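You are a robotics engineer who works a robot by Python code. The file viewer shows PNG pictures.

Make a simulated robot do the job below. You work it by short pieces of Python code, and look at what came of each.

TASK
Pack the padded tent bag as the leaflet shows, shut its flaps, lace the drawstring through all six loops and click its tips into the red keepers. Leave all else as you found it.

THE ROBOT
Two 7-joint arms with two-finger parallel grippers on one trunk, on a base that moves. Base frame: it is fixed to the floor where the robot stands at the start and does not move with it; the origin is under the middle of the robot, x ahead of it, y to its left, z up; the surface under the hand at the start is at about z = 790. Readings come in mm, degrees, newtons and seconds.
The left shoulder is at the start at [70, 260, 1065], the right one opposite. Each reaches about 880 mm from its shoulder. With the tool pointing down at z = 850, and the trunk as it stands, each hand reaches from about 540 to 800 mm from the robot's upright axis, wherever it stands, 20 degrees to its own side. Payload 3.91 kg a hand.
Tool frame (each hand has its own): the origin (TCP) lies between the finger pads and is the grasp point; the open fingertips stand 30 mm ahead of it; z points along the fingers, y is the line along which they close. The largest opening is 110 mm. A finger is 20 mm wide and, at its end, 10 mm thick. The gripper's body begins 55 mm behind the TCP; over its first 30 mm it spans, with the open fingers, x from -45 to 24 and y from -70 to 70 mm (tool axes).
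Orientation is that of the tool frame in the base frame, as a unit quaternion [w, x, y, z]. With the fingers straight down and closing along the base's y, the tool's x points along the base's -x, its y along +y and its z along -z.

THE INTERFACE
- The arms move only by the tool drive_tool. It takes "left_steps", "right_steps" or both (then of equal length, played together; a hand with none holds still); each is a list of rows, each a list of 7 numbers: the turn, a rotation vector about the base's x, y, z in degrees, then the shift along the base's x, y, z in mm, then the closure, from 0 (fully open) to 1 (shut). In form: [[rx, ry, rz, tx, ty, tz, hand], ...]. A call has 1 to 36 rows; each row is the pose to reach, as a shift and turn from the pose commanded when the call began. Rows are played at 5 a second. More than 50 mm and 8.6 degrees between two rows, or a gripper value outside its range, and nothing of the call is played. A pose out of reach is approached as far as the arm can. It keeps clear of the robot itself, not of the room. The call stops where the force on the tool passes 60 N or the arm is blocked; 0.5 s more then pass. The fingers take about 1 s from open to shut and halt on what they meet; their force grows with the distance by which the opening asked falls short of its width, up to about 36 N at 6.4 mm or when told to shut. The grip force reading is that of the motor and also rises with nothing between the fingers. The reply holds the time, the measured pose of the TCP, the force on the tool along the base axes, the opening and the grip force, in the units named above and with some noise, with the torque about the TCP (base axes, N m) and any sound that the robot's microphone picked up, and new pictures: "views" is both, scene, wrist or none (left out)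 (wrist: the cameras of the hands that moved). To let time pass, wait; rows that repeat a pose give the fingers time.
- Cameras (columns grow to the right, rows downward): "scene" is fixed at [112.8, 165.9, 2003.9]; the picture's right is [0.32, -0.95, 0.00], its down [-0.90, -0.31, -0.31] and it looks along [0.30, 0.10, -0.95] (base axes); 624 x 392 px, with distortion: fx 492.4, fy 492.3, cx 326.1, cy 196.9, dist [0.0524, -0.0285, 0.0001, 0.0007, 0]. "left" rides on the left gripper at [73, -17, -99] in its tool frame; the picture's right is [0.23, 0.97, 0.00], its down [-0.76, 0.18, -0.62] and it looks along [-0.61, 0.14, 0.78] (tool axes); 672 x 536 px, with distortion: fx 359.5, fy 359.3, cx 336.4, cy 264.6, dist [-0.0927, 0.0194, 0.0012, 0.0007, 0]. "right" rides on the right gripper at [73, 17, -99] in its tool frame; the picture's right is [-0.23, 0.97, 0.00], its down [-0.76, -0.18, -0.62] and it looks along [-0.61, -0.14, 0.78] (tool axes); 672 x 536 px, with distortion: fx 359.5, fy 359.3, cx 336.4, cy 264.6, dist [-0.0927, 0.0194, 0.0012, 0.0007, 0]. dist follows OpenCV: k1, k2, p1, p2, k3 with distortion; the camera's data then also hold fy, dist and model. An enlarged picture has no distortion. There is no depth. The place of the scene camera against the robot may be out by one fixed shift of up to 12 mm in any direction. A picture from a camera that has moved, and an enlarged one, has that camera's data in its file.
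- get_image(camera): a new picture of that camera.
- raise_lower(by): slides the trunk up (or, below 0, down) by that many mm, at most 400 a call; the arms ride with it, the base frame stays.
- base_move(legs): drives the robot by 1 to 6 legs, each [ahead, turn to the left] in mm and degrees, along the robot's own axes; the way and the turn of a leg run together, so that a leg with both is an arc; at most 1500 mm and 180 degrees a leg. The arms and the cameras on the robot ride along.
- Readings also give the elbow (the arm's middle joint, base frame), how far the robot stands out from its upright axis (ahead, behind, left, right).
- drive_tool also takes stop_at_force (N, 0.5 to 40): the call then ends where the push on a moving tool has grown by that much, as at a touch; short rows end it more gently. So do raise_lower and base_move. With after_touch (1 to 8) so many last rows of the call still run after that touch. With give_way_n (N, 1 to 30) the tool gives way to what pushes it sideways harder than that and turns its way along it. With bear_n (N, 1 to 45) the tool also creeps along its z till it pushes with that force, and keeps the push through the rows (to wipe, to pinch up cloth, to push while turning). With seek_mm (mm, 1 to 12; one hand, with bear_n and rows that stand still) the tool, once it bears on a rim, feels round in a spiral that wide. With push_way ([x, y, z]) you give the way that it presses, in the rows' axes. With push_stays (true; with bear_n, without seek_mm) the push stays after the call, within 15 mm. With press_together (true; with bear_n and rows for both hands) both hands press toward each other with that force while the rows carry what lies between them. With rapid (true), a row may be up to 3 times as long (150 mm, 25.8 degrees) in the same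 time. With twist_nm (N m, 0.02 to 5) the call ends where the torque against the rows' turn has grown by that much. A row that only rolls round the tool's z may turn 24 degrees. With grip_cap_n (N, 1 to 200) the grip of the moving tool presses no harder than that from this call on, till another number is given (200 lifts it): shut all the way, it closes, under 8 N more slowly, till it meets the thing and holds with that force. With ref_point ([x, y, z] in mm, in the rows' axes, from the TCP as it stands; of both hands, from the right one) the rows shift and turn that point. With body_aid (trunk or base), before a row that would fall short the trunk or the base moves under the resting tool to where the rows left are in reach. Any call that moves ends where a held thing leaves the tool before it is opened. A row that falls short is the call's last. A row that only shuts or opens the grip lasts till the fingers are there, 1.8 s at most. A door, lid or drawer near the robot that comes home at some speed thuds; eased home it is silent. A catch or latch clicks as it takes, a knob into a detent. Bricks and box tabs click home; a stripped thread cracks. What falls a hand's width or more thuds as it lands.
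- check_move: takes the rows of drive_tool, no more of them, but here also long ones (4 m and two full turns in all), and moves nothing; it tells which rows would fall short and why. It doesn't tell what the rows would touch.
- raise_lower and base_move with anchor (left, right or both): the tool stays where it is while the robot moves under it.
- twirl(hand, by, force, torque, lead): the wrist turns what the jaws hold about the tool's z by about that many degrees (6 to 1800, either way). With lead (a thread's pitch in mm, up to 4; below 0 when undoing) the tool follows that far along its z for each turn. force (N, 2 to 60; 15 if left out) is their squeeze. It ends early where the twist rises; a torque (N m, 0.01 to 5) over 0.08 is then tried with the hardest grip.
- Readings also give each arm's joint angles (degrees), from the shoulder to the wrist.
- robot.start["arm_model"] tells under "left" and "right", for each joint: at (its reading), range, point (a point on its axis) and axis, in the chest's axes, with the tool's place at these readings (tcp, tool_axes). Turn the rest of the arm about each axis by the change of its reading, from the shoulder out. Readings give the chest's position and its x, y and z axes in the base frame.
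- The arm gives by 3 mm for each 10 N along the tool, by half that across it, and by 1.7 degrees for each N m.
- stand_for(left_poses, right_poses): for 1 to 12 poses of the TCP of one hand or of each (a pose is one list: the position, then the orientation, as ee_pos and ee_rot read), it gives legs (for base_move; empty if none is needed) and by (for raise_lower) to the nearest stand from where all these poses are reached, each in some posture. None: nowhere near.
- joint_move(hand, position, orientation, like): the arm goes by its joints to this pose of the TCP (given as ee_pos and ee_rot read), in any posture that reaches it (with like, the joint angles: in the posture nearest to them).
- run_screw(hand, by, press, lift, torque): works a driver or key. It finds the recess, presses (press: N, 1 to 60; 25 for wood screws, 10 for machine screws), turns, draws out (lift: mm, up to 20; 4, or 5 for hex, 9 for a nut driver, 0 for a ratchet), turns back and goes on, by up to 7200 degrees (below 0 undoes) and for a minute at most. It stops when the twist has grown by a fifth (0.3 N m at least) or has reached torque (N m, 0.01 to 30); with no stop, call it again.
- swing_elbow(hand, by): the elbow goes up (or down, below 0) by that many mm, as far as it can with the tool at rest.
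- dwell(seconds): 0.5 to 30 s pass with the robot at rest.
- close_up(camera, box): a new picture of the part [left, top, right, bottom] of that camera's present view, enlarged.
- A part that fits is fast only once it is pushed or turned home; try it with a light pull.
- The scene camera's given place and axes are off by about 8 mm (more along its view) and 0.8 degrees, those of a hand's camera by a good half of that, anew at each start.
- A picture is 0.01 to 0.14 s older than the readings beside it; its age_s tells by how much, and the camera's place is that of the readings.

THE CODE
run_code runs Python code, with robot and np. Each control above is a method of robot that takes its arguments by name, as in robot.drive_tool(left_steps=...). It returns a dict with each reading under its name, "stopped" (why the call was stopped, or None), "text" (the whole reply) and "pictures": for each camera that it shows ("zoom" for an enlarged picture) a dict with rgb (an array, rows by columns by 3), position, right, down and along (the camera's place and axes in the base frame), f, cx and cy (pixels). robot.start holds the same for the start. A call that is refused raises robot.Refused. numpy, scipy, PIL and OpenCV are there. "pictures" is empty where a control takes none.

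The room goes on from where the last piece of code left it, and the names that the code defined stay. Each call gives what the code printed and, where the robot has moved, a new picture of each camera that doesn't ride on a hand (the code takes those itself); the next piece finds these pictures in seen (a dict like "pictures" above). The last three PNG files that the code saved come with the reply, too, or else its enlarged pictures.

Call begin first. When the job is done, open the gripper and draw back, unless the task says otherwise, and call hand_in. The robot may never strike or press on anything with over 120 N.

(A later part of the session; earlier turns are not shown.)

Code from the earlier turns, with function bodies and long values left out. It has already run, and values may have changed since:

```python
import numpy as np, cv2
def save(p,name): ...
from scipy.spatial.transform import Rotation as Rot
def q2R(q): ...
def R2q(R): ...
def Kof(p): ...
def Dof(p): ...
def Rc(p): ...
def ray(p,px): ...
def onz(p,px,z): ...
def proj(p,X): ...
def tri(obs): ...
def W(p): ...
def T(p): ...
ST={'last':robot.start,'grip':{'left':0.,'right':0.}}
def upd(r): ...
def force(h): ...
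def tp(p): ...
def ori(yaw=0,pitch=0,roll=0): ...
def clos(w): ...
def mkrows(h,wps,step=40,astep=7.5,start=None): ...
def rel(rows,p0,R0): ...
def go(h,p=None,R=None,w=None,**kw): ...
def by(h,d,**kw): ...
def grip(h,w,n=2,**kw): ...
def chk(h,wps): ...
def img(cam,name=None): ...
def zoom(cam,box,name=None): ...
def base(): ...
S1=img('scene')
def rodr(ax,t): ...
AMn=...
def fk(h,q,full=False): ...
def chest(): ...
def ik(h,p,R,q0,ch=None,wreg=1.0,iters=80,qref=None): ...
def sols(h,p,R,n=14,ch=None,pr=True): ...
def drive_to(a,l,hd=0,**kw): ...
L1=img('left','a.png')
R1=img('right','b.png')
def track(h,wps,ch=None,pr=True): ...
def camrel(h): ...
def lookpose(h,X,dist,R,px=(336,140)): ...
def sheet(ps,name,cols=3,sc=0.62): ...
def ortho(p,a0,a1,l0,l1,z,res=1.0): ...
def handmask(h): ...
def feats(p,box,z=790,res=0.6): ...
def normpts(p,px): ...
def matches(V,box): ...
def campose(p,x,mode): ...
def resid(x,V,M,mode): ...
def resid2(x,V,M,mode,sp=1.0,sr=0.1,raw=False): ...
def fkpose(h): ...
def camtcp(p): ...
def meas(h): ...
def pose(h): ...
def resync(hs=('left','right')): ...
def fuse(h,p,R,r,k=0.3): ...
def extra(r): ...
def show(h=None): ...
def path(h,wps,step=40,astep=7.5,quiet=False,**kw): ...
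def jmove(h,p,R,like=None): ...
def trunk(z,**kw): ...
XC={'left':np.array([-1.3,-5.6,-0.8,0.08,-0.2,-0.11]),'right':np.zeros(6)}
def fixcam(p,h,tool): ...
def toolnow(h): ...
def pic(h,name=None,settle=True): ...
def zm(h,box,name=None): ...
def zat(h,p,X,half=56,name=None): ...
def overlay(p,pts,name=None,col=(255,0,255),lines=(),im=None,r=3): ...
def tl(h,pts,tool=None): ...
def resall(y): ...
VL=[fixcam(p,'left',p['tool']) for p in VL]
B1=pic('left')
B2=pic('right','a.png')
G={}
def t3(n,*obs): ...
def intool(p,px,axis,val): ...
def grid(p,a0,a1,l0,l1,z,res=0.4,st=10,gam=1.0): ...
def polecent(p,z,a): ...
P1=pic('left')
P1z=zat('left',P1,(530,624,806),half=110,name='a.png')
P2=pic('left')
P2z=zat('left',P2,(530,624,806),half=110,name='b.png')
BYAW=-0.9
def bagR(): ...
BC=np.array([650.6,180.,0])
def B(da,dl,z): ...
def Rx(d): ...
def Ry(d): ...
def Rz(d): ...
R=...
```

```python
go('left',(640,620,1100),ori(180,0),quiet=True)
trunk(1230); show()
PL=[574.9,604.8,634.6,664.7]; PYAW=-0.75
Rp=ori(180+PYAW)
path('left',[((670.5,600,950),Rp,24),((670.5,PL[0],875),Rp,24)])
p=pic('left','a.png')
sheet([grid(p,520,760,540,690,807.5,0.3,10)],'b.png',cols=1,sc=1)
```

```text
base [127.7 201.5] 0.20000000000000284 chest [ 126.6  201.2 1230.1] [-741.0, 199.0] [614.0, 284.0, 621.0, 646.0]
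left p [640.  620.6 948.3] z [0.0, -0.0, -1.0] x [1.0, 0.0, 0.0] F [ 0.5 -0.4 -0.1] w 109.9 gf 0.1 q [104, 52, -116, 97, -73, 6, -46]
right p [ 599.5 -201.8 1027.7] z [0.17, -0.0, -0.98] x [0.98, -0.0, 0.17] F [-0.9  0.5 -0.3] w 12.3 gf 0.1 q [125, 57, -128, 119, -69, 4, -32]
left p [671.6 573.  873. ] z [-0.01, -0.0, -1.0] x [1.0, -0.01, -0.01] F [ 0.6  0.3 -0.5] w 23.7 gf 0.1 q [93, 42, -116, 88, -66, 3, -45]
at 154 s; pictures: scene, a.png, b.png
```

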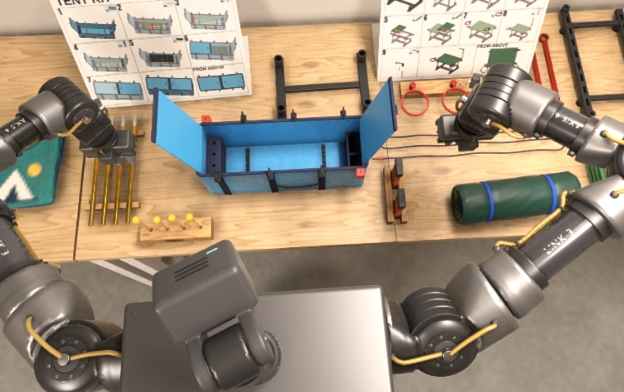

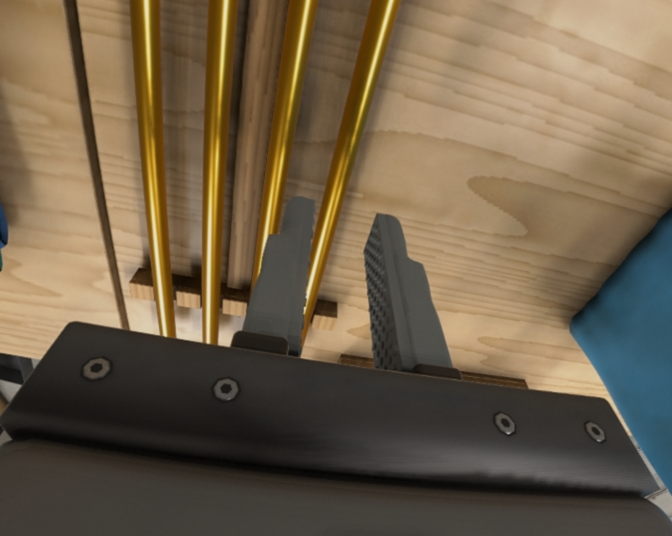

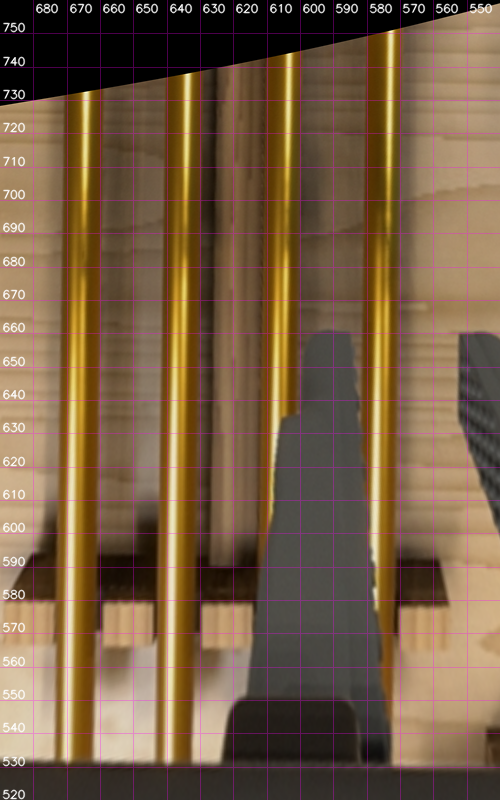

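```python
PL=[575.7,605.7,635.7,665.7]
def settle(h,p,R,n=2,**kw):
    for i in range(n): go(h,p,R,quiet=(i<n-1),**kw)
settle('left',(670.5,PL[0],850),Rp)
go('left',(670.5,PL[0],832.5),Rp,stop_at_force=6)
grip('left',0,n=5)
by('left',(0,0,15),stop_at_force=10)
by('left',(0,0,70))
p=pic('left','a.png'); print(ST['last']['left_moment'])
```

```text
left p [670.8 575.4 849.4] z [-0.0, -0.0, -1.0] x [1.0, -0.01, -0.0] F [-0.3 -0.4  0.5] w 23.7 gf 0.0 q [90, 42, -116, 86, -64, 2, -46]
left p [670.1 577.  831.1] z [0.01, -0.0, -1.0] x [1.0, -0.02, 0.01] F [ 1.1 -0.   1. ] w 23.7 gf 0.1 q [88, 42, -116, 85, -62, 1, -48]
left w 9.6 gf 36.3 F [0.7 1.  0.9]
left p [670.2 575.6 847.1] z [0.0, 0.0, -1.0] x [1.0, -0.02, 0.0] F [0.3 0.3 0.5] w 9.6 gf 36.1 q [92, 42, -118, 87, -63, 2, -46]
left p [670.6 575.2 918.6] z [0.0, 0.0, -1.0] x [1.0, -0.02, 0.0] F [-0.   0.4 -0.5] w 9.6 gf 36.2 q [99, 44, -116, 92, -70, 6, -44]
[-0.03, 0.01, 0.01]
at 160 s; pictures: scene, a.png
```

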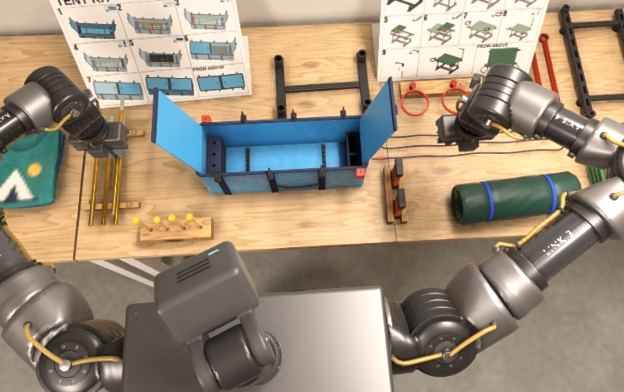

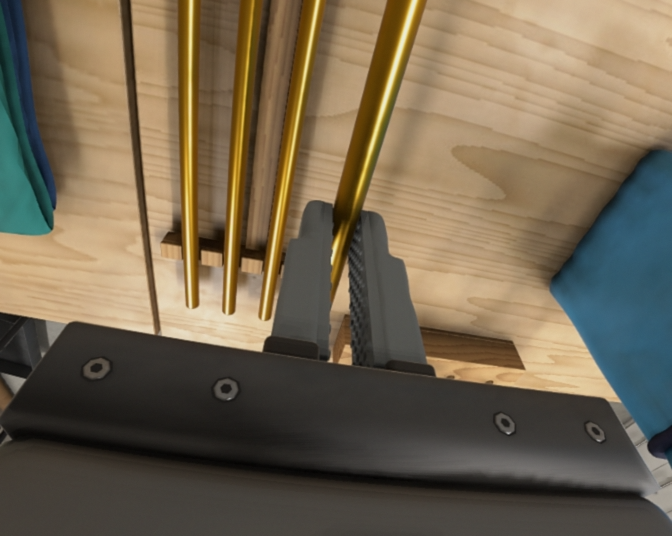

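```python
def fixraw(p,h):
    x=XC[h]; R=Rc(p); q=dict(p); q['position']=p['position']+R@x[:3]; R2=R@Rot.from_rotvec(np.radians(x[3:6])).as_matrix(); q['right'],q['down'],q['along']=R2.T; return q
L1c=fixraw(L1,'left'); R1c=fixraw(R1,'right')
t3('LF near',(L1c,(522,224)),(S1,(153,140))); t3('LF far',(L1c,(629,52)),(S1,(156,90)))
t3('RF near',(R1c,(193,207)),(S1,(396,128))); t3('RF far',(R1c,(96,8)),(S1,(391,80)))
print(proj(S1,[G['K1'],G['K2']]))
zoom('scene',[140,70,410,240],'a.png');
```

```text
LF near [ 598.9  423.9 1115.4] [0.3, 0.3]
LF far [ 712.1  422.4 1114.3] [1.1, 1.1]
RF near [ 593.6  -58.5 1114.3] [3.4, 3.4]
RF far [ 708.5  -59.3 1106.1] [1.3, 1.3]
[[207.8 120.4]
 [362.4 174.8]]
at 160 s; pictures: a.png
```

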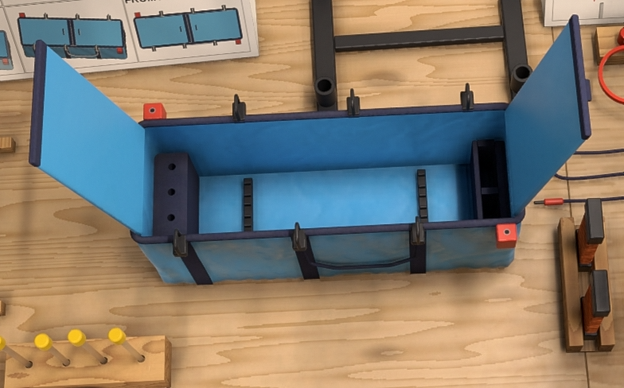

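```python
def quad(p0,p1,q0,q1,st=8):
    p0,p1,q0,q1=map(lambda v:np.array(v,float),(p0,p1,q0,q1))
    n=int(np.linalg.norm(p1-p0)/st)+2; m=int(np.linalg.norm(q0-p0)/st)+2
    s=np.linspace(0,1,n)[:,None,None]; t=np.linspace(0,1,m)[None,:,None]
    return ((1-t)*((1-s)*p0+s*p1)+t*((1-s)*q0+s*q1)).reshape(-1,3)
OB={}
def flap(side,ang):
    "ang: 0 closed, 105 open"
    s=1 if side=='L' else -1; c,sn=np.cos(np.radians(ang)),np.sin(np.radians(ang))
    return quad(B(-62,s*192,927),B(62,s*192,927),B(-62,s*(192-195*c),927+195*sn),B(62,s*(192-195*c),927+195*sn))
OB['flapL']=flap('L',105); OB['flapR']=flap('R',105)
OB['walls']=np.vstack([quad(B(s*62.3,-192,795),B(s*62.3,192,795),B(s*62.3,-192,929),B(s*62.3,192,929),4) for s in (-1,1)]+[quad(B(-62,s*192,795),B(62,s*192,795),B(-62,s*192,929),B(62,s*192,929),4) for s in (-1,1)])
LOOPS0={'N1':(-73,155),'F1':(73,90),'N2':(-73,32),'F2':(73,-30),'N3':(-73,-89),'F3':(73,-152)}
OB['loops']=np.vstack([quad(B(da-12,dl,925),B(da+12,dl,925),B(da-12,dl,952),B(da+12,dl,952),4) for da,dl in LOOPS0.values()])
OB['table']=quad((440,-700,789),(440,900,789),(1000,-700,789),(1000,900,789),20)
OB['leaflet']=np.vstack([quad((855,330,790),(845,700,790),(990,330,1060),(980,700,1060),20),quad((880,-420,790),(880,-40,790),(1010,-420,1060),(1010,-40,1060),20)])
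def dseg(P,a,b):
    d=b-a; t=np.clip((P-a)@d/max(d@d,1e-9),0,1); return np.linalg.norm(P-a-t[:,None]*d,axis=1)
def dbox(P,lo,hi):
    lo,hi=np.array(lo,float),np.array(hi,float); q=np.abs(P-(lo+hi)/2)-(hi-lo)/2
    return np.linalg.norm(np.maximum(q,0),axis=1)+np.minimum(q.max(1),0)
def handparts(h,w):
    cy=-17 if h=='left' else 17; v=w/2
    return {'body':((-24,-54,-105),(24,54,-55)),'back':((-45,-17,-105),(-24,17,-55)),'cam':((58,cy-22,-135),(103,cy+22,-90)),'stalk':((30,cy-10,-140),(70,cy+10,-112)),
      'tip+':((-10,v,5),(10,v+10,30)),'tip-':((-10,-v-10,5),(10,-v,30)),'fin+':((-11,v,-55),(11,v+15,5)),'fin-':((-11,-v-15,-55),(11,-v,5))}
def handdist(h,p,R,w,P):
    Pt=(P-p)@R; d={k:dbox(Pt,*b).min() for k,b in handparts(h,w).items()}
    r=np.hypot(Pt[:,0],Pt[:,1])-39; zz=np.abs(Pt[:,2]+130)-25; d['neck']=(np.hypot(np.maximum(r,0),np.maximum(zz,0))+np.minimum(np.maximum(r,zz),0)).min()
    d['wrist']=(np.linalg.norm(Pt-[0,0,-190],axis=1)-62).min()
    return d
def armcaps(h,q,ch=None):
    c,Rch=chest() if ch is None else ch
    p,R,pts,axs=fk(h,q,True); pts=pts@Rch.T+c
    return c+Rch@p,Rch@R,{'upper':(pts[1],pts[3],60),'elbow':(pts[3],pts[3],85),'fore':(pts[3],pts[4],56),'fore2':(pts[4],pts[5],62)}
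def clear(h,q,ch=None,w=10,skip=(),tool=None):
    p,R,caps=armcaps(h,q,ch); out=[]
    if tool is not None: p,R=tool
    for n,P in OB.items():
        if n in skip: continue
        d={k:(dseg(P,a,b)-r).min() for k,(a,b,r) in caps.items()}; d.update(handdist(h,p,R,w,P))
        out+=[(v,n,k) for k,v in d.items()]
    return sorted(out)
def track(h,wps,ch=None,pr=True,q0=None,start=None,skip=(),top=4):
    q=np.array(ST['last'][h+'_joint angles'] if q0 is None else q0); res=[]; best={}
    for pi,Ri,g in mkrows(h,wps,25,8,start):
        q,e,mg,el=ik(h,pi,Ri,q,ch,iters=24); res.append((e,mg))
        for v,n,k in clear(h,q,ch,110*(1-g),skip,(pi,Ri)): best[n,k]=min(best.get((n,k),1e9),v)
    res=np.array(res); b=sorted((round(float(v)),n,k) for (n,k),v in best.items())[:top]
    if pr: print('track',h,'err %.1f margin %.0f'%(res[:,0].max(),res[:,1].min()),np.round(q).astype(int).tolist(),'elb',el.round(0),b)
    return q
def polepose(da,zc=802.5,phi=None,zt=25):
    if phi is None: phi=np.degrees(np.arcsin(da/105.))
    R=bagR()@Ry(-phi)@ori(90); return B(da,0,zc)-R[:,2]*zt,R
for ca,cl,cz in ((127,201,1230),(127,100,1230),(127,100,1300),(170,100,1300),(170,50,1300),(170,50,1360)):
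    ch=(np.array([ca,cl,cz*1.]),np.eye(3)); print('==',ca,cl,cz)
    for da in (-39.6,39.6):
        Rv=bagR()@ori(90)
        track('left',[(B(0,0,880),Rv),polepose(da)],ch,q0=[120,0,-115,85,-65,30,-90],start=(B(0,0,1150),Rv),skip=('table','walls','loops'),top=2)
    track('left',[((670,666,832),Rp)],ch,q0=[100,40,-115,85,-65,10,-50],start=(np.array([670,576,1150.]),Rp),skip=('table',),top=2)
```

```text
== 127 201 1230
track left err 0.0 margin 7 [85, -16, -128, 50, -66, 40, -111] elb [ 550.  330. 1182.] [(27, 'flapL', 'elbow'), (52, 'flapL', 'upper')]
track left err 0.0 margin 16 [80, -5, -109, 77, -67, -27, -99] elb [ 565.  400. 1158.] [(-29, 'flapL', 'elbow'), (-4, 'flapL', 'upper')]
track left err 0.0 margin 6 [83, 50, -106, 75, -68, 1, -65] elb [ 462.  729. 1187.] [(121, 'flapL', 'body'), (123, 'leaflet', 'cam')]
== 127 100 1230
track left err 0.0 margin 17 [87, 0, -122, 68, -67, 29, -113] elb [ 574.  336. 1192.] [(31, 'flapL', 'elbow'), (56, 'flapL', 'upper')]
track left err 0.0 margin 18 [82, 10, -110, 92, -65, -31, -101] elb [ 569.  400. 1165.] [(-25, 'flapL', 'elbow'), (0, 'flapL', 'upper')]
track left err 0.0 margin 1 [81, 52, -106, 56, -68, 8, -84] elb [ 450.  638. 1181.] [(121, 'flapL', 'body'), (123, 'leaflet', 'cam')]
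== 127 100 1300
track left err 0.0 margin 16 [77, -3, -123, 54, -68, 27, -121] elb [ 560.  312. 1201.] [(47, 'flapL', 'elbow'), (72, 'flapL', 'upper')]
track left err 0.0 margin 18 [70, 11, -105, 82, -59, -37, -114] elb [ 549.  402. 1165.] [(-16, 'flapL', 'elbow'), (9, 'flapL', 'upper')]
track left err 0.0 margin 4 [70, 46, -100, 43, -63, 8, -90] elb [ 463.  611. 1199.] [(121, 'flapL', 'body'), (123, 'leaflet', 'cam')]
== 170 100 1300
track left err 0.0 margin 17 [77, 2, -118, 69, -67, 18, -113] elb [ 606.  347. 1200.] [(29, 'flapL', 'elbow'), (54, 'flapL', 'upper')]
track left err 0.0 margin 18 [70, 11, -107, 91, -63, -42, -105] elb [ 591.  406. 1163.] [(-35, 'flapL', 'elbow'), (-10, 'flapL', 'upper')]
track left err 0.0 margin 3 [68, 55, -97, 60, -62, 1, -85] elb [ 462.  653. 1207.] [(121, 'flapL', 'body'), (123, 'leaflet', 'cam')]
== 170 50 1300
track left err 0.0 margin 17 [77, 9, -118, 74, -67, 16, -115] elb [ 606.  343. 1203.] [(34, 'flapL', 'elbow'), (59, 'flapL', 'upper')]
track left err 0.0 margin 18 [69, 19, -106, 96, -61, -43, -110] elb [ 580.  408. 1162.] [(-34, 'flapL', 'elbow'), (-9, 'flapL', 'upper')]
track left err 0.0 margin 1 [68, 54, -98, 47, -62, 8, -95] elb [ 470.  596. 1203.] [(121, 'flapL', 'body'), (123, 'leaflet', 'cam')]
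== 170 50 1360
track left err 0.0 margin 17 [69, 6, -118, 61, -67, 14, -123] elb [ 590.  320. 1214.] [(49, 'flapL', 'elbow'), (74, 'flapL', 'upper')]
track left err 0.0 margin 18 [61, 19, -104, 87, -50, -45, -124] elb [ 558.  406. 1176.] [(-13, 'flapL', 'elbow'), (12, 'flapL', 'fore')]
track left err 0.0 margin 4 [61, 44, -101, 29, -56, 16, -99] elb [ 493.  552. 1214.] [(105, 'flapL', 'elbow'), (119, 'flapL', 'fore')]
at 160 s; pictures: none, as the robot has not moved
```

```python
def iksw(h,p,R,q0,ch,fix=None,iters=40):
    c,Rch=ch; pt=Rch.T@(np.array(p,float)-c); Rt=Rch.T@R; lo,hi=AMn[h]['rng'].T; q=np.array(q0,float)
    for it in range(iters):
        pp,RR,pts,axs=fk(h,q,True)
        e=np.r_[(pt-pp)/300,Rot.from_matrix(Rt@RR.T).as_rotvec()]
        if np.abs(e).max()<2e-4: break
        J=np.vstack([np.cross(axs,pp-pts).T/300,axs.T])
        if fix is not None: J[:,fix]=0
        dq=J.T@np.linalg.solve(J@J.T+1e-4*np.eye(6),e); n=np.abs(dq).max()
        if n>0.3: dq*=0.3/n
        q=np.clip(q+np.degrees(dq),lo,hi)
    return q,np.abs(e).max()*300
def family(h,p,R,q0,ch=None,w=10,skip=('table','walls','loops'),pr=True):
    ch=chest() if ch is None else ch; lo,hi=AMn[h]['rng'].T; out=[]
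    qs,e,mg,el=ik(h,p,R,q0,ch,iters=50)
    if e>3: 
        if pr: print('   none')
        return out
    for sg in (1,-1):
        q=qs.copy()
        for k in range(25):
            q2=q.copy(); q2[2]=np.clip(q[2]+sg*8*(k>0),lo[2],hi[2]); q2,e=iksw(h,p,R,q2,ch,fix=2)
            if e>1 or (k>0 and q2[2]==q[2]): break
            q=q2; cl=[c for c in clear(h,q,ch,w,skip) if c[2] in('upper','elbow','fore','fore2')][0]
            if sg==1 or k>0: out.append((q.copy(),np.minimum(q-lo,hi-q).min(),cl,armcaps(h,q,ch)[2]['elbow'][0]))
    out.sort(key=lambda o:o[0][2])
    if pr:
        for q,mg,cl,el in out: print('   ',q.round().astype(int).tolist(),'mg %.0f'%mg,'cl %.0f'%cl[0],cl[1:],el.round())
    return out
for ca,cl,cz,dl in ((127,201,1230,0),(127,201,1230,-60),(127,201,1330,-60),(60,201,1230,0),(60,130,1280,-60)):
    ch=(np.array([ca,cl,cz*1.]),np.eye(3)); print('==',ca,cl,cz,dl)
    for da in (-39.6,13.2,39.6):
        p,R=polepose(da); print(da); family('left',p+[0,dl,0],R,[80,-5,-110,70,-65,0,-100],ch)
```

```text
', 'elbow') [ 549.  337. 1160.]
    [76, -13, -102, 64, -70, -29, -105] mg 10 cl 8 ('flapL', 'elbow') [ 547.  345. 1139.]
    [72, -12, -94, 63, -74, -36, -110] mg 10 cl 1 ('flapL', 'elbow') [ 543.  351. 1118.]
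    [68, -12, -86, 61, -76, -43, -115] mg 8 cl -2 ('flapL', 'elbow') [ 537.  355. 1098.]
    [64, -11, -78, 60, -79, -50, -120] mg 5 cl -1 ('flapL', 'elbow') [ 529.  356. 1079.]
    [61, -12, -70, 59, -80, -57, -125] mg 4 cl 3 ('flapL', 'elbow') [ 520.  356. 1060.]
    [57, -12, -62, 59, -81, -64, -130] mg 3 cl 11 ('flapL', 'elbow') [ 509.  354. 1042.]
    [53, -13, -54, 59, -81, -72, -137] mg 3 cl 21 ('flapL', 'elbow') [ 497.  352. 1024.]
    [48, -14, -46, 60, -78, -80, -145] mg 6 cl 34 ('flapL', 'elbow') [ 481.  348. 1005.]
    [41, -15, -38, 66, -65, -89, -165] mg 7 cl 59 ('flapL', 'elbow') [453. 346. 974.]
== 127 201 1330 -60
-39.6
   none
13.2
    [72, -23, -126, 41, -56, 2, -109] mg 0 cl 89 ('flapR', 'fore2') [ 513.  291. 1207.]
    [69, -22, -118, 38, -60, -4, -116] mg 1 cl 88 ('flapL', 'elbow') [ 511.  294. 1197.]
    [67, -21, -110, 35, -63, -10, -122] mg 2 cl 82 ('flapL', 'elbow') [ 509.  298. 1188.]
    [65, -20, -102, 34, -65, -16, -128] mg 3 cl 78 ('flapL', 'elbow') [ 506.  301. 1179.]
    [63, -20, -94, 32, -66, -23, -133] mg 3 cl 73 ('flapL', 'elbow') [ 504.  304. 1171.]
    [61, -19, -86, 32, -66, -31, -138] mg 4 cl 69 ('flapL', 'elbow') [ 502.  309. 1163.]
    [59, -18, -78, 32, -66, -38, -143] mg 5 cl 64 ('flapL', 'elbow') [ 499.  314. 1153.]
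    [56, -18, -70, 33, -66, -46, -149] mg 5 cl 60 ('flapL', 'elbow') [ 495.  319. 1142.]
    [53, -17, -62, 34, -64, -53, -155] mg 6 cl 58 ('flapL', 'elbow') [ 489.  325. 1130.]
    [50, -16, -54, 37, -61, -61, -162] mg 7 cl 58 ('flapL', 'elbow') [ 481.  330. 1115.]
    [46, -16, -46, 40, -57, -69, -171] mg 1 cl 64 ('flapL', 'elbow') [ 467.  334. 1096.]
39.6
    [72, -21, -128, 51, -50, -16, -102] mg 2 cl 83 ('flapL', 'elbow') [ 520.  303. 1208.]
    [70, -19, -120, 49, -53, -21, -109] mg 4 cl 69 ('flapL', 'elbow') [ 520.  314. 1195.]
    [67, -17, -112, 49, -55, -27, -115] mg 6 cl 56 ('flapL', 'elbow') [ 518.  323. 1181.]
    [64, -15, -104, 48, -56, -33, -122] mg 8 cl 46 ('flapL', 'elbow') [ 515.  332. 1167.]
    [61, -14, -96, 48, -56, -39, -129] mg 9 cl 38 ('flapL', 'elbow') [ 510.  340. 1153.]
    [58, -13, -88, 48, -56, -46, -136] mg 10 cl 34 ('flapL', 'elbow') [ 504.  348. 1138.]
    [54, -12, -80, 49, -54, -52, -144] mg 11 cl 33 ('flapL', 'elbow') [ 496.  355. 1121.]
    [50, -11, -72, 50, -51, -59, -153] mg 12 cl 37 ('flapL', 'elbow') [ 484.  361. 1103.]
    [45, -10, -64, 53, -44, -66, -166] mg 6 cl 48 ('flapL', 'elbow') [ 468.  366. 1081.]
== 60 201 1230 0
-39.6
   none
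13.2
    [94, -19, -147, 60, -37, 22, -90] mg 0 cl 103 ('flapL', 'elbow') [ 484.  323. 1230.]
    [93, -18, -143, 58, -41, 20, -94] mg 4 cl 94 ('flapL', 'elbow') [ 486.  328. 1223.]
    [90, -16, -135, 56, -49, 16, -101] mg 7 cl 79 ('flapL', 'elbow') [ 489.  338. 1209.]
    [87, -14, -127, 53, -56, 12, -107] mg 9 cl 66 ('flapL', 'elbow') [ 490.  345. 1195.]
    [84, -13, -119, 50, -62, 6, -113] mg 10 cl 57 ('flapL', 'elbow') [ 490.  351. 1180.]
    [82, -12, -111, 47, -67, 0, -119] mg 11 cl 50 ('flapL', 'elbow') [ 489.  354. 1166.]
    [79, -11, -103, 45, -71, -6, -124] mg 12 cl 45 ('flapL', 'elbow') [ 487.  357. 1154.]
    [76, -11, -95, 42, -74, -13, -129] mg 10 cl 44 ('flapL', 'elbow') [ 485.  358. 1142.]
    [74, -11, -87, 40, -77, -20, -133] mg 7 cl 44 ('flapL', 'elbow') [ 482.  359. 1131.]
    [72, -11, -79, 38, -79, -28, -137] mg 5 cl 45 ('flapL', 'elbow') [ 479.  359. 1120.]
    [69, -11, -71, 37, -80, -35, -141] mg 4 cl 46 ('flapL', 'elbow') [ 476.  360. 1110.]
    [67, -11, -63, 36, -81, -43, -145] mg 3 cl 48 ('flapL', 'elbow') [ 472.  360. 1101.]
    [65, -12, -55, 35, -81, -51, -149] mg 3 cl 51 ('flapL', 'elbow') [ 468.  360. 1090.]
    [62, -12, -47, 35, -81, -58, -153] mg 3 cl 53 ('flapL', 'fore') [ 464.  360. 1080.]
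    [60, -13, -39, 36, -81, -66, -157] mg 3 cl 50 ('flapL', 'fore') [ 458.  359. 1068.]
    [57, -14, -31, 38, -79, -75, -162] mg 5 cl 49 ('flapL', 'fore') [ 450.  357. 1054.]
    [54, -15, -23, 41, -76, -83, -169] mg 3 cl 48 ('flapL', 'fore') [ 439.  353. 1038.]
39.6
    [95, -19, -147, 66, -37, 2, -86] mg 0 cl 104 ('flapL', 'elbow') [ 484.  324. 1233.]
    [93, -17, -142, 66, -41, 0, -90] mg 5 cl 91 ('flapL', 'elbow') [ 488.  334. 1225.]
    [90, -14, -134, 64, -47, -4, -96] mg 9 cl 72 ('flapL', 'elbow') [ 492.  349. 1210.]
    [87, -11, -126, 62, -52, -9, -102] mg 12 cl 55 ('flapL', 'elbow') [ 495.  362. 1194.]
    [84, -9, -118, 61, -57, -14, -108] mg 14 cl 41 ('flapL', 'elbow') [ 495.  373. 1177.]
    [81, -8, -110, 59, -61, -19, -113] mg 15 cl 30 ('flapL', 'elbow') [ 495.  381. 1160.]
    [77, -6, -102, 58, -64, -25, -119] mg 17 cl 25 ('flapL', 'elbow') [ 492.  388. 1142.]
    [74, -6, -94, 57, -67, -31, -124] mg 17 cl 24 ('flapL', 'elbow') [ 488.  393. 1125.]
    [71, -5, -86, 56, -69, -37, -129] mg 15 cl 26 ('flapL', 'elbow') [ 484.  397. 1108.]
    [67, -5, -78, 55, -70, -44, -134] mg 14 cl 31 ('flapL', 'elbow') [ 478.  399. 1091.]
    [64, -5, -70, 54, -71, -50, -139] mg 13 cl 37 ('flapL', 'elbow') [ 471.  399. 1074.]
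    [60, -5, -62, 54, -71, -57, -145] mg 13 cl 40 ('flapL', 'fore') [ 462.  399. 1057.]
    [57, -6, -54, 55, -70, -64, -152] mg 14 cl 40 ('flapL', 'fore') [ 452.  397. 1040.]
    [53, -7, -46, 56, -68, -71, -160] mg 12 cl 41 ('flapL', 'fore') [ 440.  394. 1021.]
== 60 130 1280 -60
-39.6
   none
13.2
    [86, -18, -147, 53, -38, 20, -95] mg 0 cl 89 ('flapR', 'fore2') [ 482.  256. 1232.]
    [85, -17, -142, 51, -43, 17, -100] mg 5 cl 89 ('flapR', 'fore2') [ 483.  262. 1224.]
    [82, -15, -134, 48, -50, 13, -107] mg 8 cl 89 ('flapR', 'fore2') [ 483.  269. 1212.]
    [80, -14, -126, 45, -56, 8, -113] mg 9 cl 89 ('flapR', 'fore2') [ 482.  274. 1199.]
    [78, -13, -118, 43, -60, 3, -120] mg 10 cl 89 ('flapR', 'fore2') [ 481.  277. 1188.]
    [75, -12, -110, 40, -64, -3, -126] mg 11 cl 89 ('flapR', 'fore2') [ 478.  280. 1177.]
    [73, -12, -102, 37, -67, -9, -131] mg 11 cl 89 ('flapR', 'fore2') [ 476.  282. 1167.]
    [71, -12, -94, 35, -69, -16, -136] mg 11 cl 89 ('flapR', 'fore2') [ 473.  283. 1158.]
    [69, -11, -86, 34, -71, -23, -141] mg 12 cl 89 ('flapR', 'fore2') [ 471.  285. 1150.]
    [67, -11, -78, 33, -72, -30, -146] mg 12 cl 89 ('flapR', 'fore2') [ 468.  288. 1141.]
    [64, -11, -70, 32, -72, -37, -150] mg 12 cl 89 ('flapR', 'fore2') [ 465.  290. 1132.]
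    [62, -11, -62, 32, -72, -45, -155] mg 12 cl 89 ('flapR', 'fore2') [ 461.  293. 1122.]
    [60, -11, -54, 33, -71, -53, -159] mg 12 cl 89 ('flapR', 'fore2') [ 457.  296. 1111.]
    [57, -11, -46, 35, -70, -60, -165] mg 7 cl 89 ('flapR', 'fore2') [ 450.  298. 1098.]
    [54, -11, -38, 37, -67, -68, -171] mg 1 cl 89 ('flapR', 'fore2') [ 441.  299. 1082.]
39.6
    [87, -17, -147, 60, -37, -1, -91] mg 0 cl 85 ('flapR', 'fore2') [ 484.  260. 1235.]
    [85, -15, -141, 59, -40, -3, -95] mg 6 cl 85 ('flapR', 'fore2') [ 486.  271. 1227.]
    [83, -13, -133, 58, -45, -7, -102] mg 10 cl 85 ('flapR', 'fore2') [ 488.  284. 1214.]
    [80, -11, -125, 56, -50, -12, -108] mg 12 cl 85 ('flapR', 'fore2') [ 489.  295. 1199.]
    [77, -9, -117, 55, -53, -17, -114] mg 14 cl 85 ('flapR', 'fore2') [ 488.  305. 1185.]
    [74, -7, -109, 54, -56, -22, -120] mg 16 cl 78 ('flapL', 'elbow') [ 485.  314. 1170.]
    [71, -6, -101, 53, -58, -28, -126] mg 17 cl 71 ('flapL', 'elbow') [ 482.  321. 1154.]
    [68, -5, -93, 52, -60, -34, -132] mg 18 cl 68 ('flapL', 'elbow') [ 477.  327. 1139.]
    [65, -4, -85, 52, -61, -40, -138] mg 19 cl 67 ('flapL', 'elbow') [ 471.  331. 1124.]
    [62, -4, -77, 51, -61, -46, -144] mg 19 cl 68 ('flapL', 'elbow') [ 464.  335. 1108.]
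    [58, -4, -69, 52, -60, -52, -151] mg 19 cl 72 ('flapL', 'elbow') [ 455.  337. 1091.]
    [54, -4, -61, 53, -59, -58, -159] mg 13 cl 79 ('flapL', 'elbow') [ 444.  338. 1074.]
    [50, -4, -53, 54, -55, -65, -168] mg 4 cl 85 ('flapR', 'fore2') [ 431.  338. 1055.]
at 160 s; pictures: none, as the robot has not moved
```

```python
for cz in (1200,1260):
  for da,cas in ((-39.6,(110,127)),(-13.2,(80,100)),(13.2,(50,70)),(39.6,(30,50))):
    for ca in cas:
        ch=(np.array([ca,201.,cz*1.]),np.eye(3)); p,R=polepose(da)
        o=[x for x in family('left',p,R,[80,-5,-110,70,-65,0,-100],ch,pr=False) if -140<x[0][2]<-90]
        o2=[x for x in family('left',B(0,0,900),bagR()@ori(90),[80,-5,-110,70,-65,0,-100],ch,pr=False) if -140<x[0][2]<-90]
        o3=[x for x in family('left',B(0,0,1170),bagR()@ori(90),[120,-5,-110,70,-65,30,-100],ch,pr=False) if -140<x[0][2]<-90]
        print(cz,da,ca,[('mg %.0f cl %.0f'%(max(x[1] for x in k),min(x[2][0] for x in k)) if k else None) for k in (o,o2,o3)])
```

```text
1200 -39.6 110 ['mg 5 cl 46', 'mg 15 cl 13', 'mg 12 cl 249']
1200 -39.6 127 ['mg 8 cl 15', 'mg 16 cl 4', 'mg 14 cl 247']
1200 -13.2 80 ['mg 8 cl 43', 'mg 13 cl 37', 'mg 7 cl 253']
1200 -13.2 100 ['mg 11 cl 8', 'mg 15 cl 19', 'mg 10 cl 251']
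1200 13.2 50 ['mg 11 cl 49', 'mg 9 cl 76', None]
1200 13.2 70 ['mg 13 cl 19', 'mg 12 cl 48', 'mg 6 cl 278']
1200 39.6 30 ['mg 15 cl 53', 'mg 5 cl 115', None]
1200 39.6 50 ['mg 16 cl 28', 'mg 9 cl 76', None]
1260 -39.6 110 [None, 'mg 15 cl 24', 'mg 14 cl 261']
1260 -39.6 127 ['mg 4 cl 52', 'mg 16 cl 14', 'mg 16 cl 260']
1260 -13.2 80 ['mg 4 cl 77', 'mg 12 cl 44', 'mg 11 cl 265']
1260 -13.2 100 ['mg 9 cl 38', 'mg 14 cl 32', 'mg 13 cl 262']
1260 13.2 50 ['mg 8 cl 80', 'mg 7 cl 97', 'mg 6 cl 268']
1260 13.2 70 ['mg 12 cl 41', 'mg 11 cl 58', 'mg 9 cl 266']
1260 39.6 30 ['mg 13 cl 73', 'mg 3 cl 135', None]
1260 39.6 50 ['mg 16 cl 46', 'mg 7 cl 97', 'mg 6 cl 268']
at 160 s; pictures: none, as the robot has not moved
```

```python
def now(h,top=3,skip=('table',)):
    print('  clear',[(round(float(v)),n,k) for v,n,k in clear(h,ST['last'][h+'_joint angles'],None,ST['last'][h+'_width'],skip,meas(h))[:top]])
pp,Rq=polepose(-39.6); Rv=bagR()@ori(90)
wp=[((670,590,1185),Rp),((655,400,1185),ori(125)),(B(0,0,1185),Rv),(B(0,0,1080),Rv),(pp+[0,0,170],Rq)]
track('left',wp); chk('left',wp)
track('left',wp+[(pp,Rq)],skip=('table',))
```

```text
track left err 0.0 margin 4 [108, -12, -124, 69, -64, 52, -100] elb [ 548.  359. 1326.] [(31, 'loops', 'tip+'), (33, 'loops', 'tip-'), (40, 'flapL', 'tip+'), (40, 'flapL', 'tip-')]
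every row is in reach
track left err 0.0 margin 4 [86, -17, -129, 51, -65, 40, -111] elb [ 550.  331. 1183.] [(-1, 'loops', 'fore2'), (-1, 'loops', 'wrist'), (3, 'walls', 'body'), (6, 'loops', 'body')]
at 160 s; pictures: scene
```

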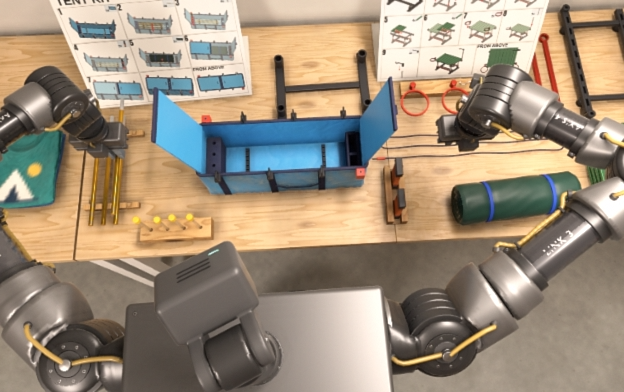

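```python
def armcaps(h,q,ch=None):
    c,Rch=chest() if ch is None else ch
    p,R,pts,axs=fk(h,q,True); pts=pts@Rch.T+c
    return c+Rch@p,Rch@R,{'upper':(pts[1],pts[3],60),'elbow':(pts[3],pts[3],85),'fore':(pts[3],pts[4],56),'fore2':(pts[4],pts[5],50)}
def handdist(h,p,R,w,P):
    Pt=(P-p)@R; d={k:dbox(Pt,*b).min() for k,b in handparts(h,w).items()}
    r=np.hypot(Pt[:,0],Pt[:,1])-38; zz=np.abs(Pt[:,2]+130)-25; d['neck']=(np.hypot(np.maximum(r,0),np.maximum(zz,0))+np.minimum(np.maximum(r,zz),0)).min()
    d['wrist']=(np.linalg.norm(Pt-[0,0,-190],axis=1)-52).min()
    return d
path('left',wp); now('left')
p=pic('left','a.png')
```

```text
left p [621.9 181.8 995. ] z [-0.37, 0.01, -0.93] x [-0.01, -1.0, -0.0] F [ 0.6  0.4 -0.6] w 9.6 gf 36.3 q [110, -12, -127, 71, -59, 53, -97]
  clear [(30, 'loops', 'tip+'), (35, 'loops', 'tip-'), (44, 'walls', 'tip+')]
at 167 s; pictures: scene, a.png
```

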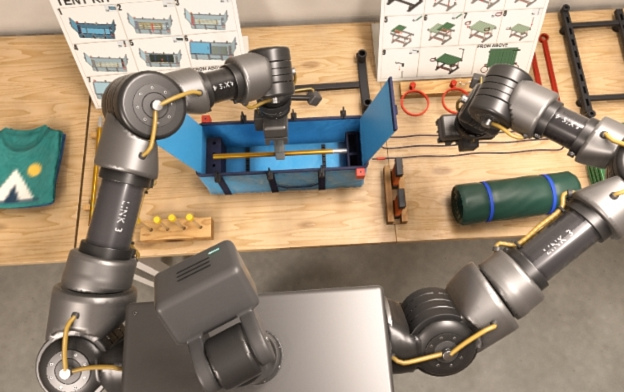

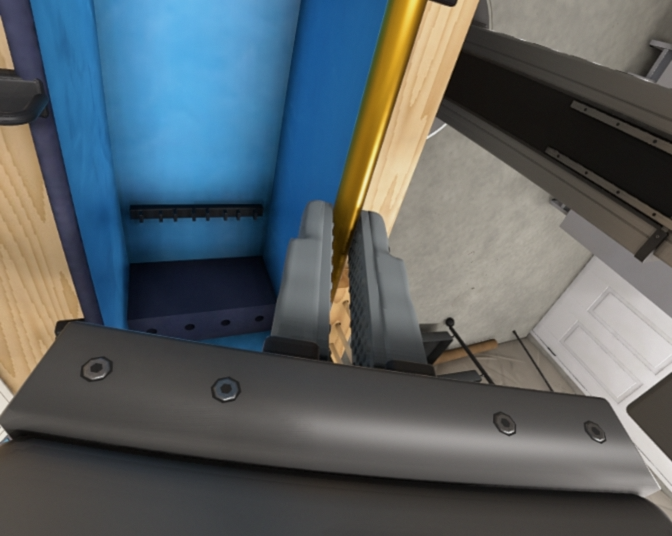

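```python
go('left',pp+[0,0,75],Rq,quiet=True); go('left',pp+[0,0,65],Rq); now('left')
p=pic('left','a.png'); z=zat('left',p,B(0,101,803),half=110)
sheet([grid(z,580,720,255,305,803.5,0.16,10,0.6),grid(p,570,730,60,300,925,0.3,10,0.7)],'b.png',cols=2,sc=1)
```

```text
left p [620.9 180.9 890.2] z [-0.37, 0.01, -0.93] x [-0.02, -1.0, -0.0] F [0.5 0.9 0.5] w 9.6 gf 36.0 q [97, -14, -130, 64, -57, 45, -99]
  clear [(8, 'walls', 'tip+'), (9, 'loops', 'body'), (12, 'walls', 'fin+')]
at 169 s; pictures: scene, a.png, b.png
```

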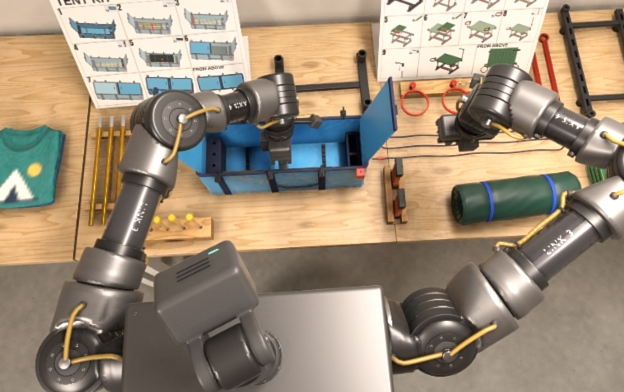

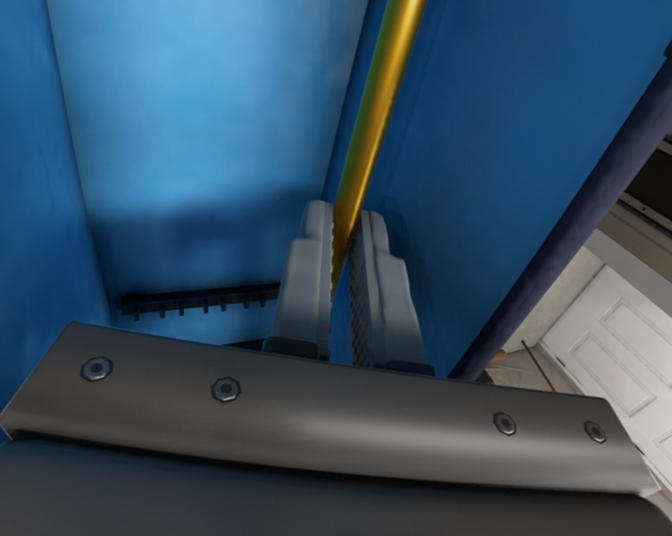

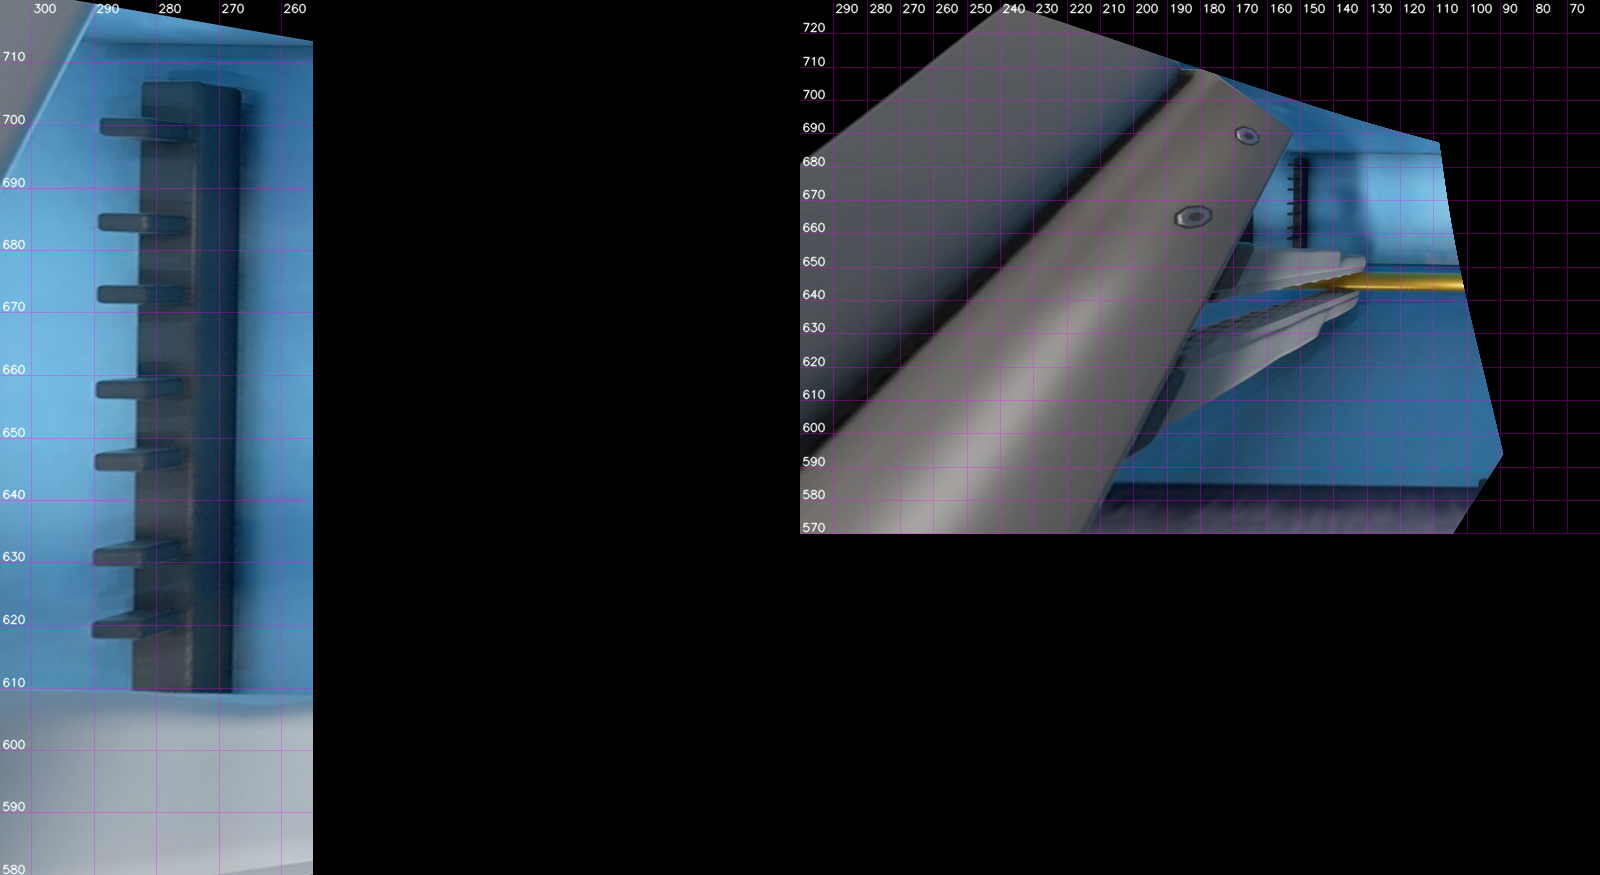

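```python
go('left',pp+[0,0,25],Rq,step=8,stop_at_force=4); now('left')
r=ST['last']
if not r['stopped']:
    go('left',pp+[0,0,1],Rq,step=3,stop_at_force=4); now('left')
print(tl('left',[(0,0,25)],meas('left')), ST['last']['left_moment'])
p=pic('left','a.png')
```

```text
left p [619.6 180.7 850.4] z [-0.38, 0.0, -0.93] x [-0.01, -1.0, 0.0] F [0.8 0.4 0.5] w 9.6 gf 36.2 q [92, -15, -132, 60, -57, 44, -102]
  clear [(2, 'walls', 'body'), (6, 'walls', 'tip+'), (7, 'loops', 'body')]
   >> heard: snap | stopped in row 8 (left hand): the force on the tool changed by as much as was asked; the commanded pose now lies on the row's line, as far along as the tool got
STOPPED stopped in row 8 (left hand): the force on the tool changed by as much as was asked; the commanded pose now lies on the row's line, as far along as the tool got
left p [620.5 181.2 831.8] z [-0.38, 0.0, -0.93] x [-0.01, -1.0, 0.0] F [ 1.6 -0.8 -1.7] w 9.6 gf 36.1 q [88, -16, -132, 54, -60, 42, -106]
  clear [(3, 'walls', 'body'), (7, 'walls', 'tip+'), (10, 'walls', 'cam')]
[[611.1 181.2 808.6]] [-0.05, -0.05, -0.04]
at 174 s; pictures: scene, a.png
```

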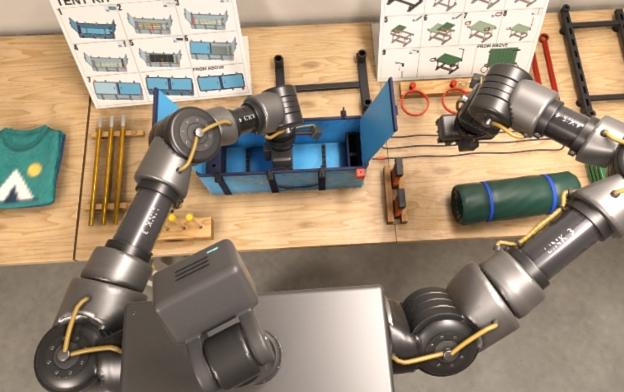

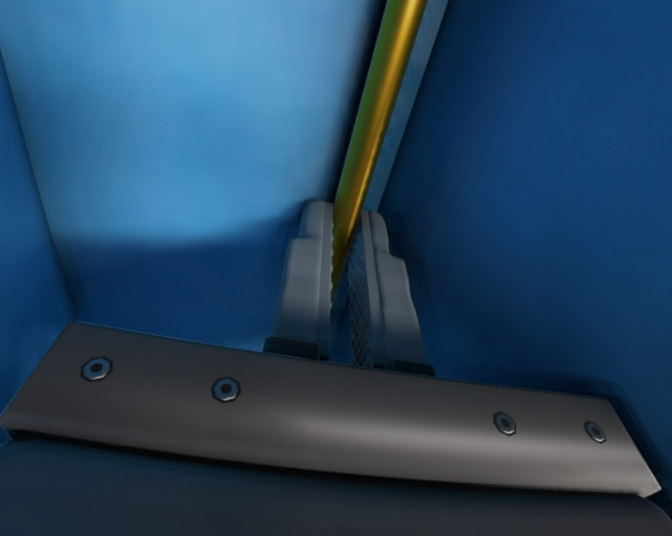

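```python
for i in range(3):
    r=by('left',(0,0,-1.5),stop_at_force=8); r=upd(robot.dwell(seconds=0.5)); print(force('left'),r['left_moment'],tl('left',[(0,0,25)],meas('left')))
    if force('left')[2]>4: break
```

```text
left p [620.3 181.2 831.8] z [-0.38, 0.0, -0.93] x [-0.01, -1.0, 0.0] F [1.8 1.5 2.3] w 9.6 gf 36.1 q [88, -16, -132, 54, -60, 42, -106]
[ 2.4 -0.3  3.6] [-0.02, -0.05, 0.0] [[610.8 181.2 808.6]]
left p [620.3 181.2 831.8] z [-0.38, 0.0, -0.93] x [-0.01, -1.0, 0.0] F [1.1 0.5 6.6] w 9.6 gf 36.7 q [88, -16, -132, 54, -60, 42, -106]
[1.5 1.  5.9] [-0.07, 0.04, 0.03] [[610.8 181.2 808.6]]
at 176 s; pictures: scene
```

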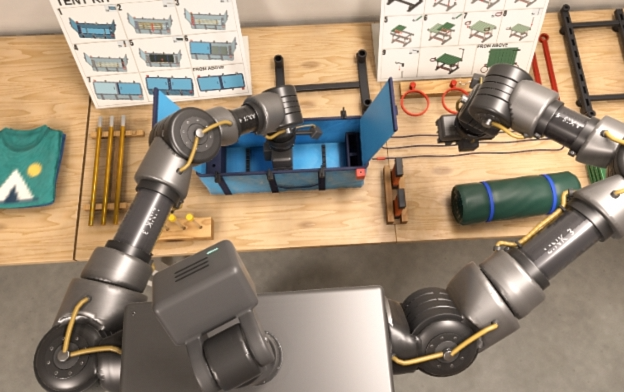

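```python
by('left',(0,0,2),quiet=True)
grip('left',18,n=3); resync(['left'])
go('left',pp+[0,0,30],Rq,step=6,stop_at_force=5)
path('left',[(pp+[0,0,130],Rq),(B(0,0,1080),Rv)],step=25)
p=pic('left','a.png')
sheet([grid(p,570,730,0,360,807.5,0.3,20,0.7)],'b.png',cols=1,sc=1)
```

```text
left w 17.8 gf 0.1 F [ 0.   0.1 -0.2]
left p [620.2 181.  855.5] z [-0.38, 0.01, -0.93] x [-0.02, -1.0, 0.0] F [ 0.  -0.7 -1.1] w 17.8 gf 0.0 q [91, -15, -130, 57, -61, 43, -105]
left p [ 651.   180.8 1080.2] z [0.0, 0.0, -1.0] x [-0.01, -1.0, -0.0] F [ 0.  -0.2 -0.6] w 17.8 gf 0.0 q [118, -7, -114, 81, -68, 32, -93]
at 182 s; pictures: scene, a.png, b.png
```

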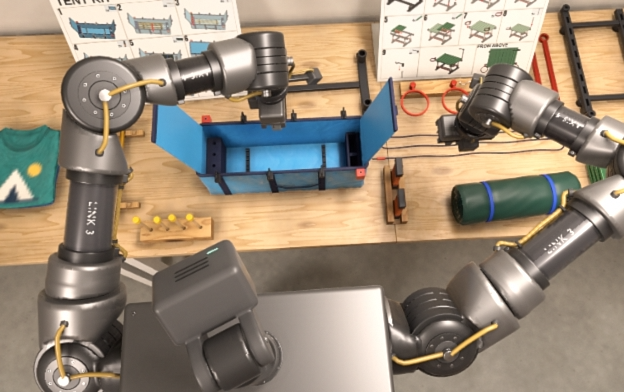

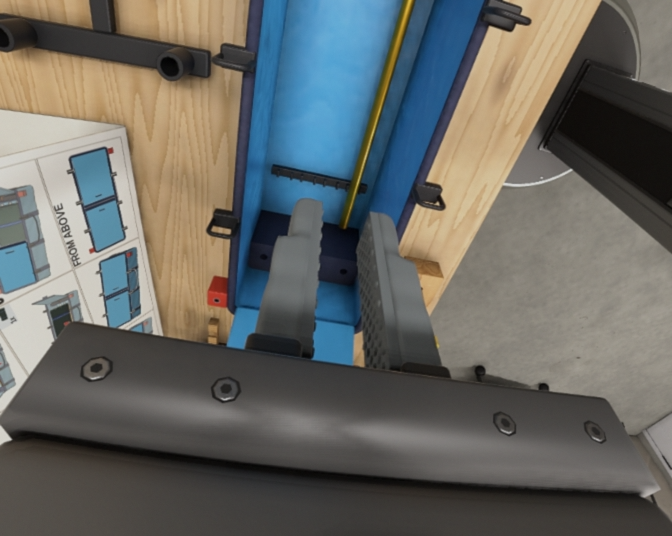

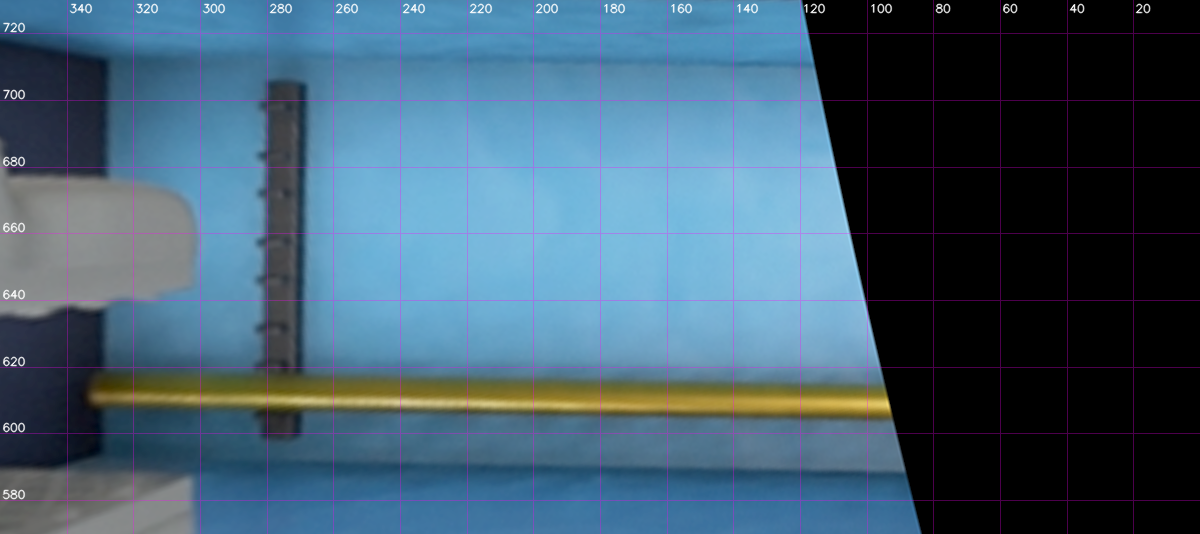

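```python
def basestep(d,**kw):
    r=upd(robot.base_move(legs=[[float(d),0]],**kw)); extra(r); resync(); base(); return r
path('left',[(B(-20,0,1185),Rv),((630,400,1185),ori(125)),((650,600,1185),Rp),((660,606,1000),Rp)],quiet=True)
basestep(-76); show()
def polepose(da,zc=807.5,phi=None,zt=24.5):
    if phi is None: phi=np.degrees(np.arcsin(da/105.))
    R=bagR()@Ry(-phi)@ori(90); return B(da,0,zc)-R[:,2]*zt,R
def carry(da):
    pp,Rq=polepose(da)
    return [((650,600,1185),Rp),((600,400,1185),ori(125)),(B(-60,0,1185),Rv),(B(-50,0,1090),Rv),(pp+[0,0,170],Rq)]
pp,Rq=polepose(39.6)
track('left',[((670.5,PL[1],832),Rp,24),((670.5,PL[1],900),Rp,10)]+carry(39.6)+[(pp,Rq)],skip=('table',))
```

```text
base [ 51.3 200.7] 0.3000000000000007 chest [  46.8  201.8 1233. ] [-743.0, 197.0] [631.0, 284.0, 596.0, 646.0]
left p [ 580.1  606.5 1000.6] z [0.01, 0.0, -1.0] x [1.0, -0.02, 0.01] F [-0.6 -0.1  0.5] w 17.8 gf 0.0 q [116, 45, -130, 96, -68, 16, -43]
right p [ 519.6 -202.1 1028.6] z [0.18, -0.0, -0.98] x [0.98, 0.0, 0.18] F [ 0.1 -0.7 -0.6] w 12.3 gf 0.1 q [125, 57, -128, 119, -69, 3, -32]
track left err 0.0 margin 3 [78, -8, -104, 54, -62, -22, -121] elb [ 478.  380. 1149.] [(3, 'walls', 'body'), (6, 'loops', 'body'), (7, 'walls', 'tip-'), (11, 'walls', 'neck')]
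at 189 s; pictures: scene
```

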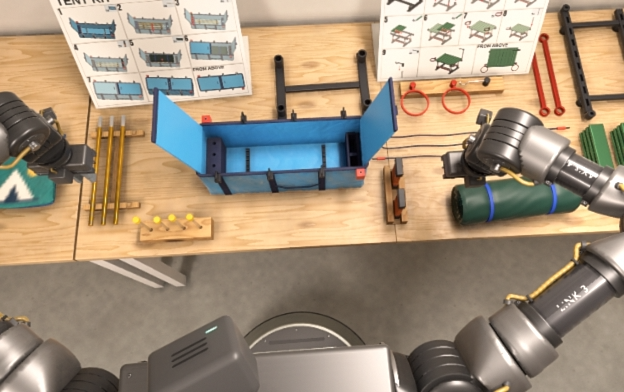

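```python
def hoverpole(k):
    go('left',(670.5,PL[k],880),Rp,24,quiet=True); go('left',(670.5,PL[k],870),Rp)
    p=pic('left'); sheet([grid(p,560,760,570,690,807.5,0.25,10)],'a.png',cols=1,sc=1)
hoverpole(1)
```

```text
left p [673.8 604.7 869.4] z [-0.0, 0.0, -1.0] x [1.0, -0.01, -0.0] F [-0.3 -0.3 -0.2] w 23.7 gf 0.0 q [93, 32, -126, 61, -60, 18, -58]
at 191 s; pictures: scene, a.png
```

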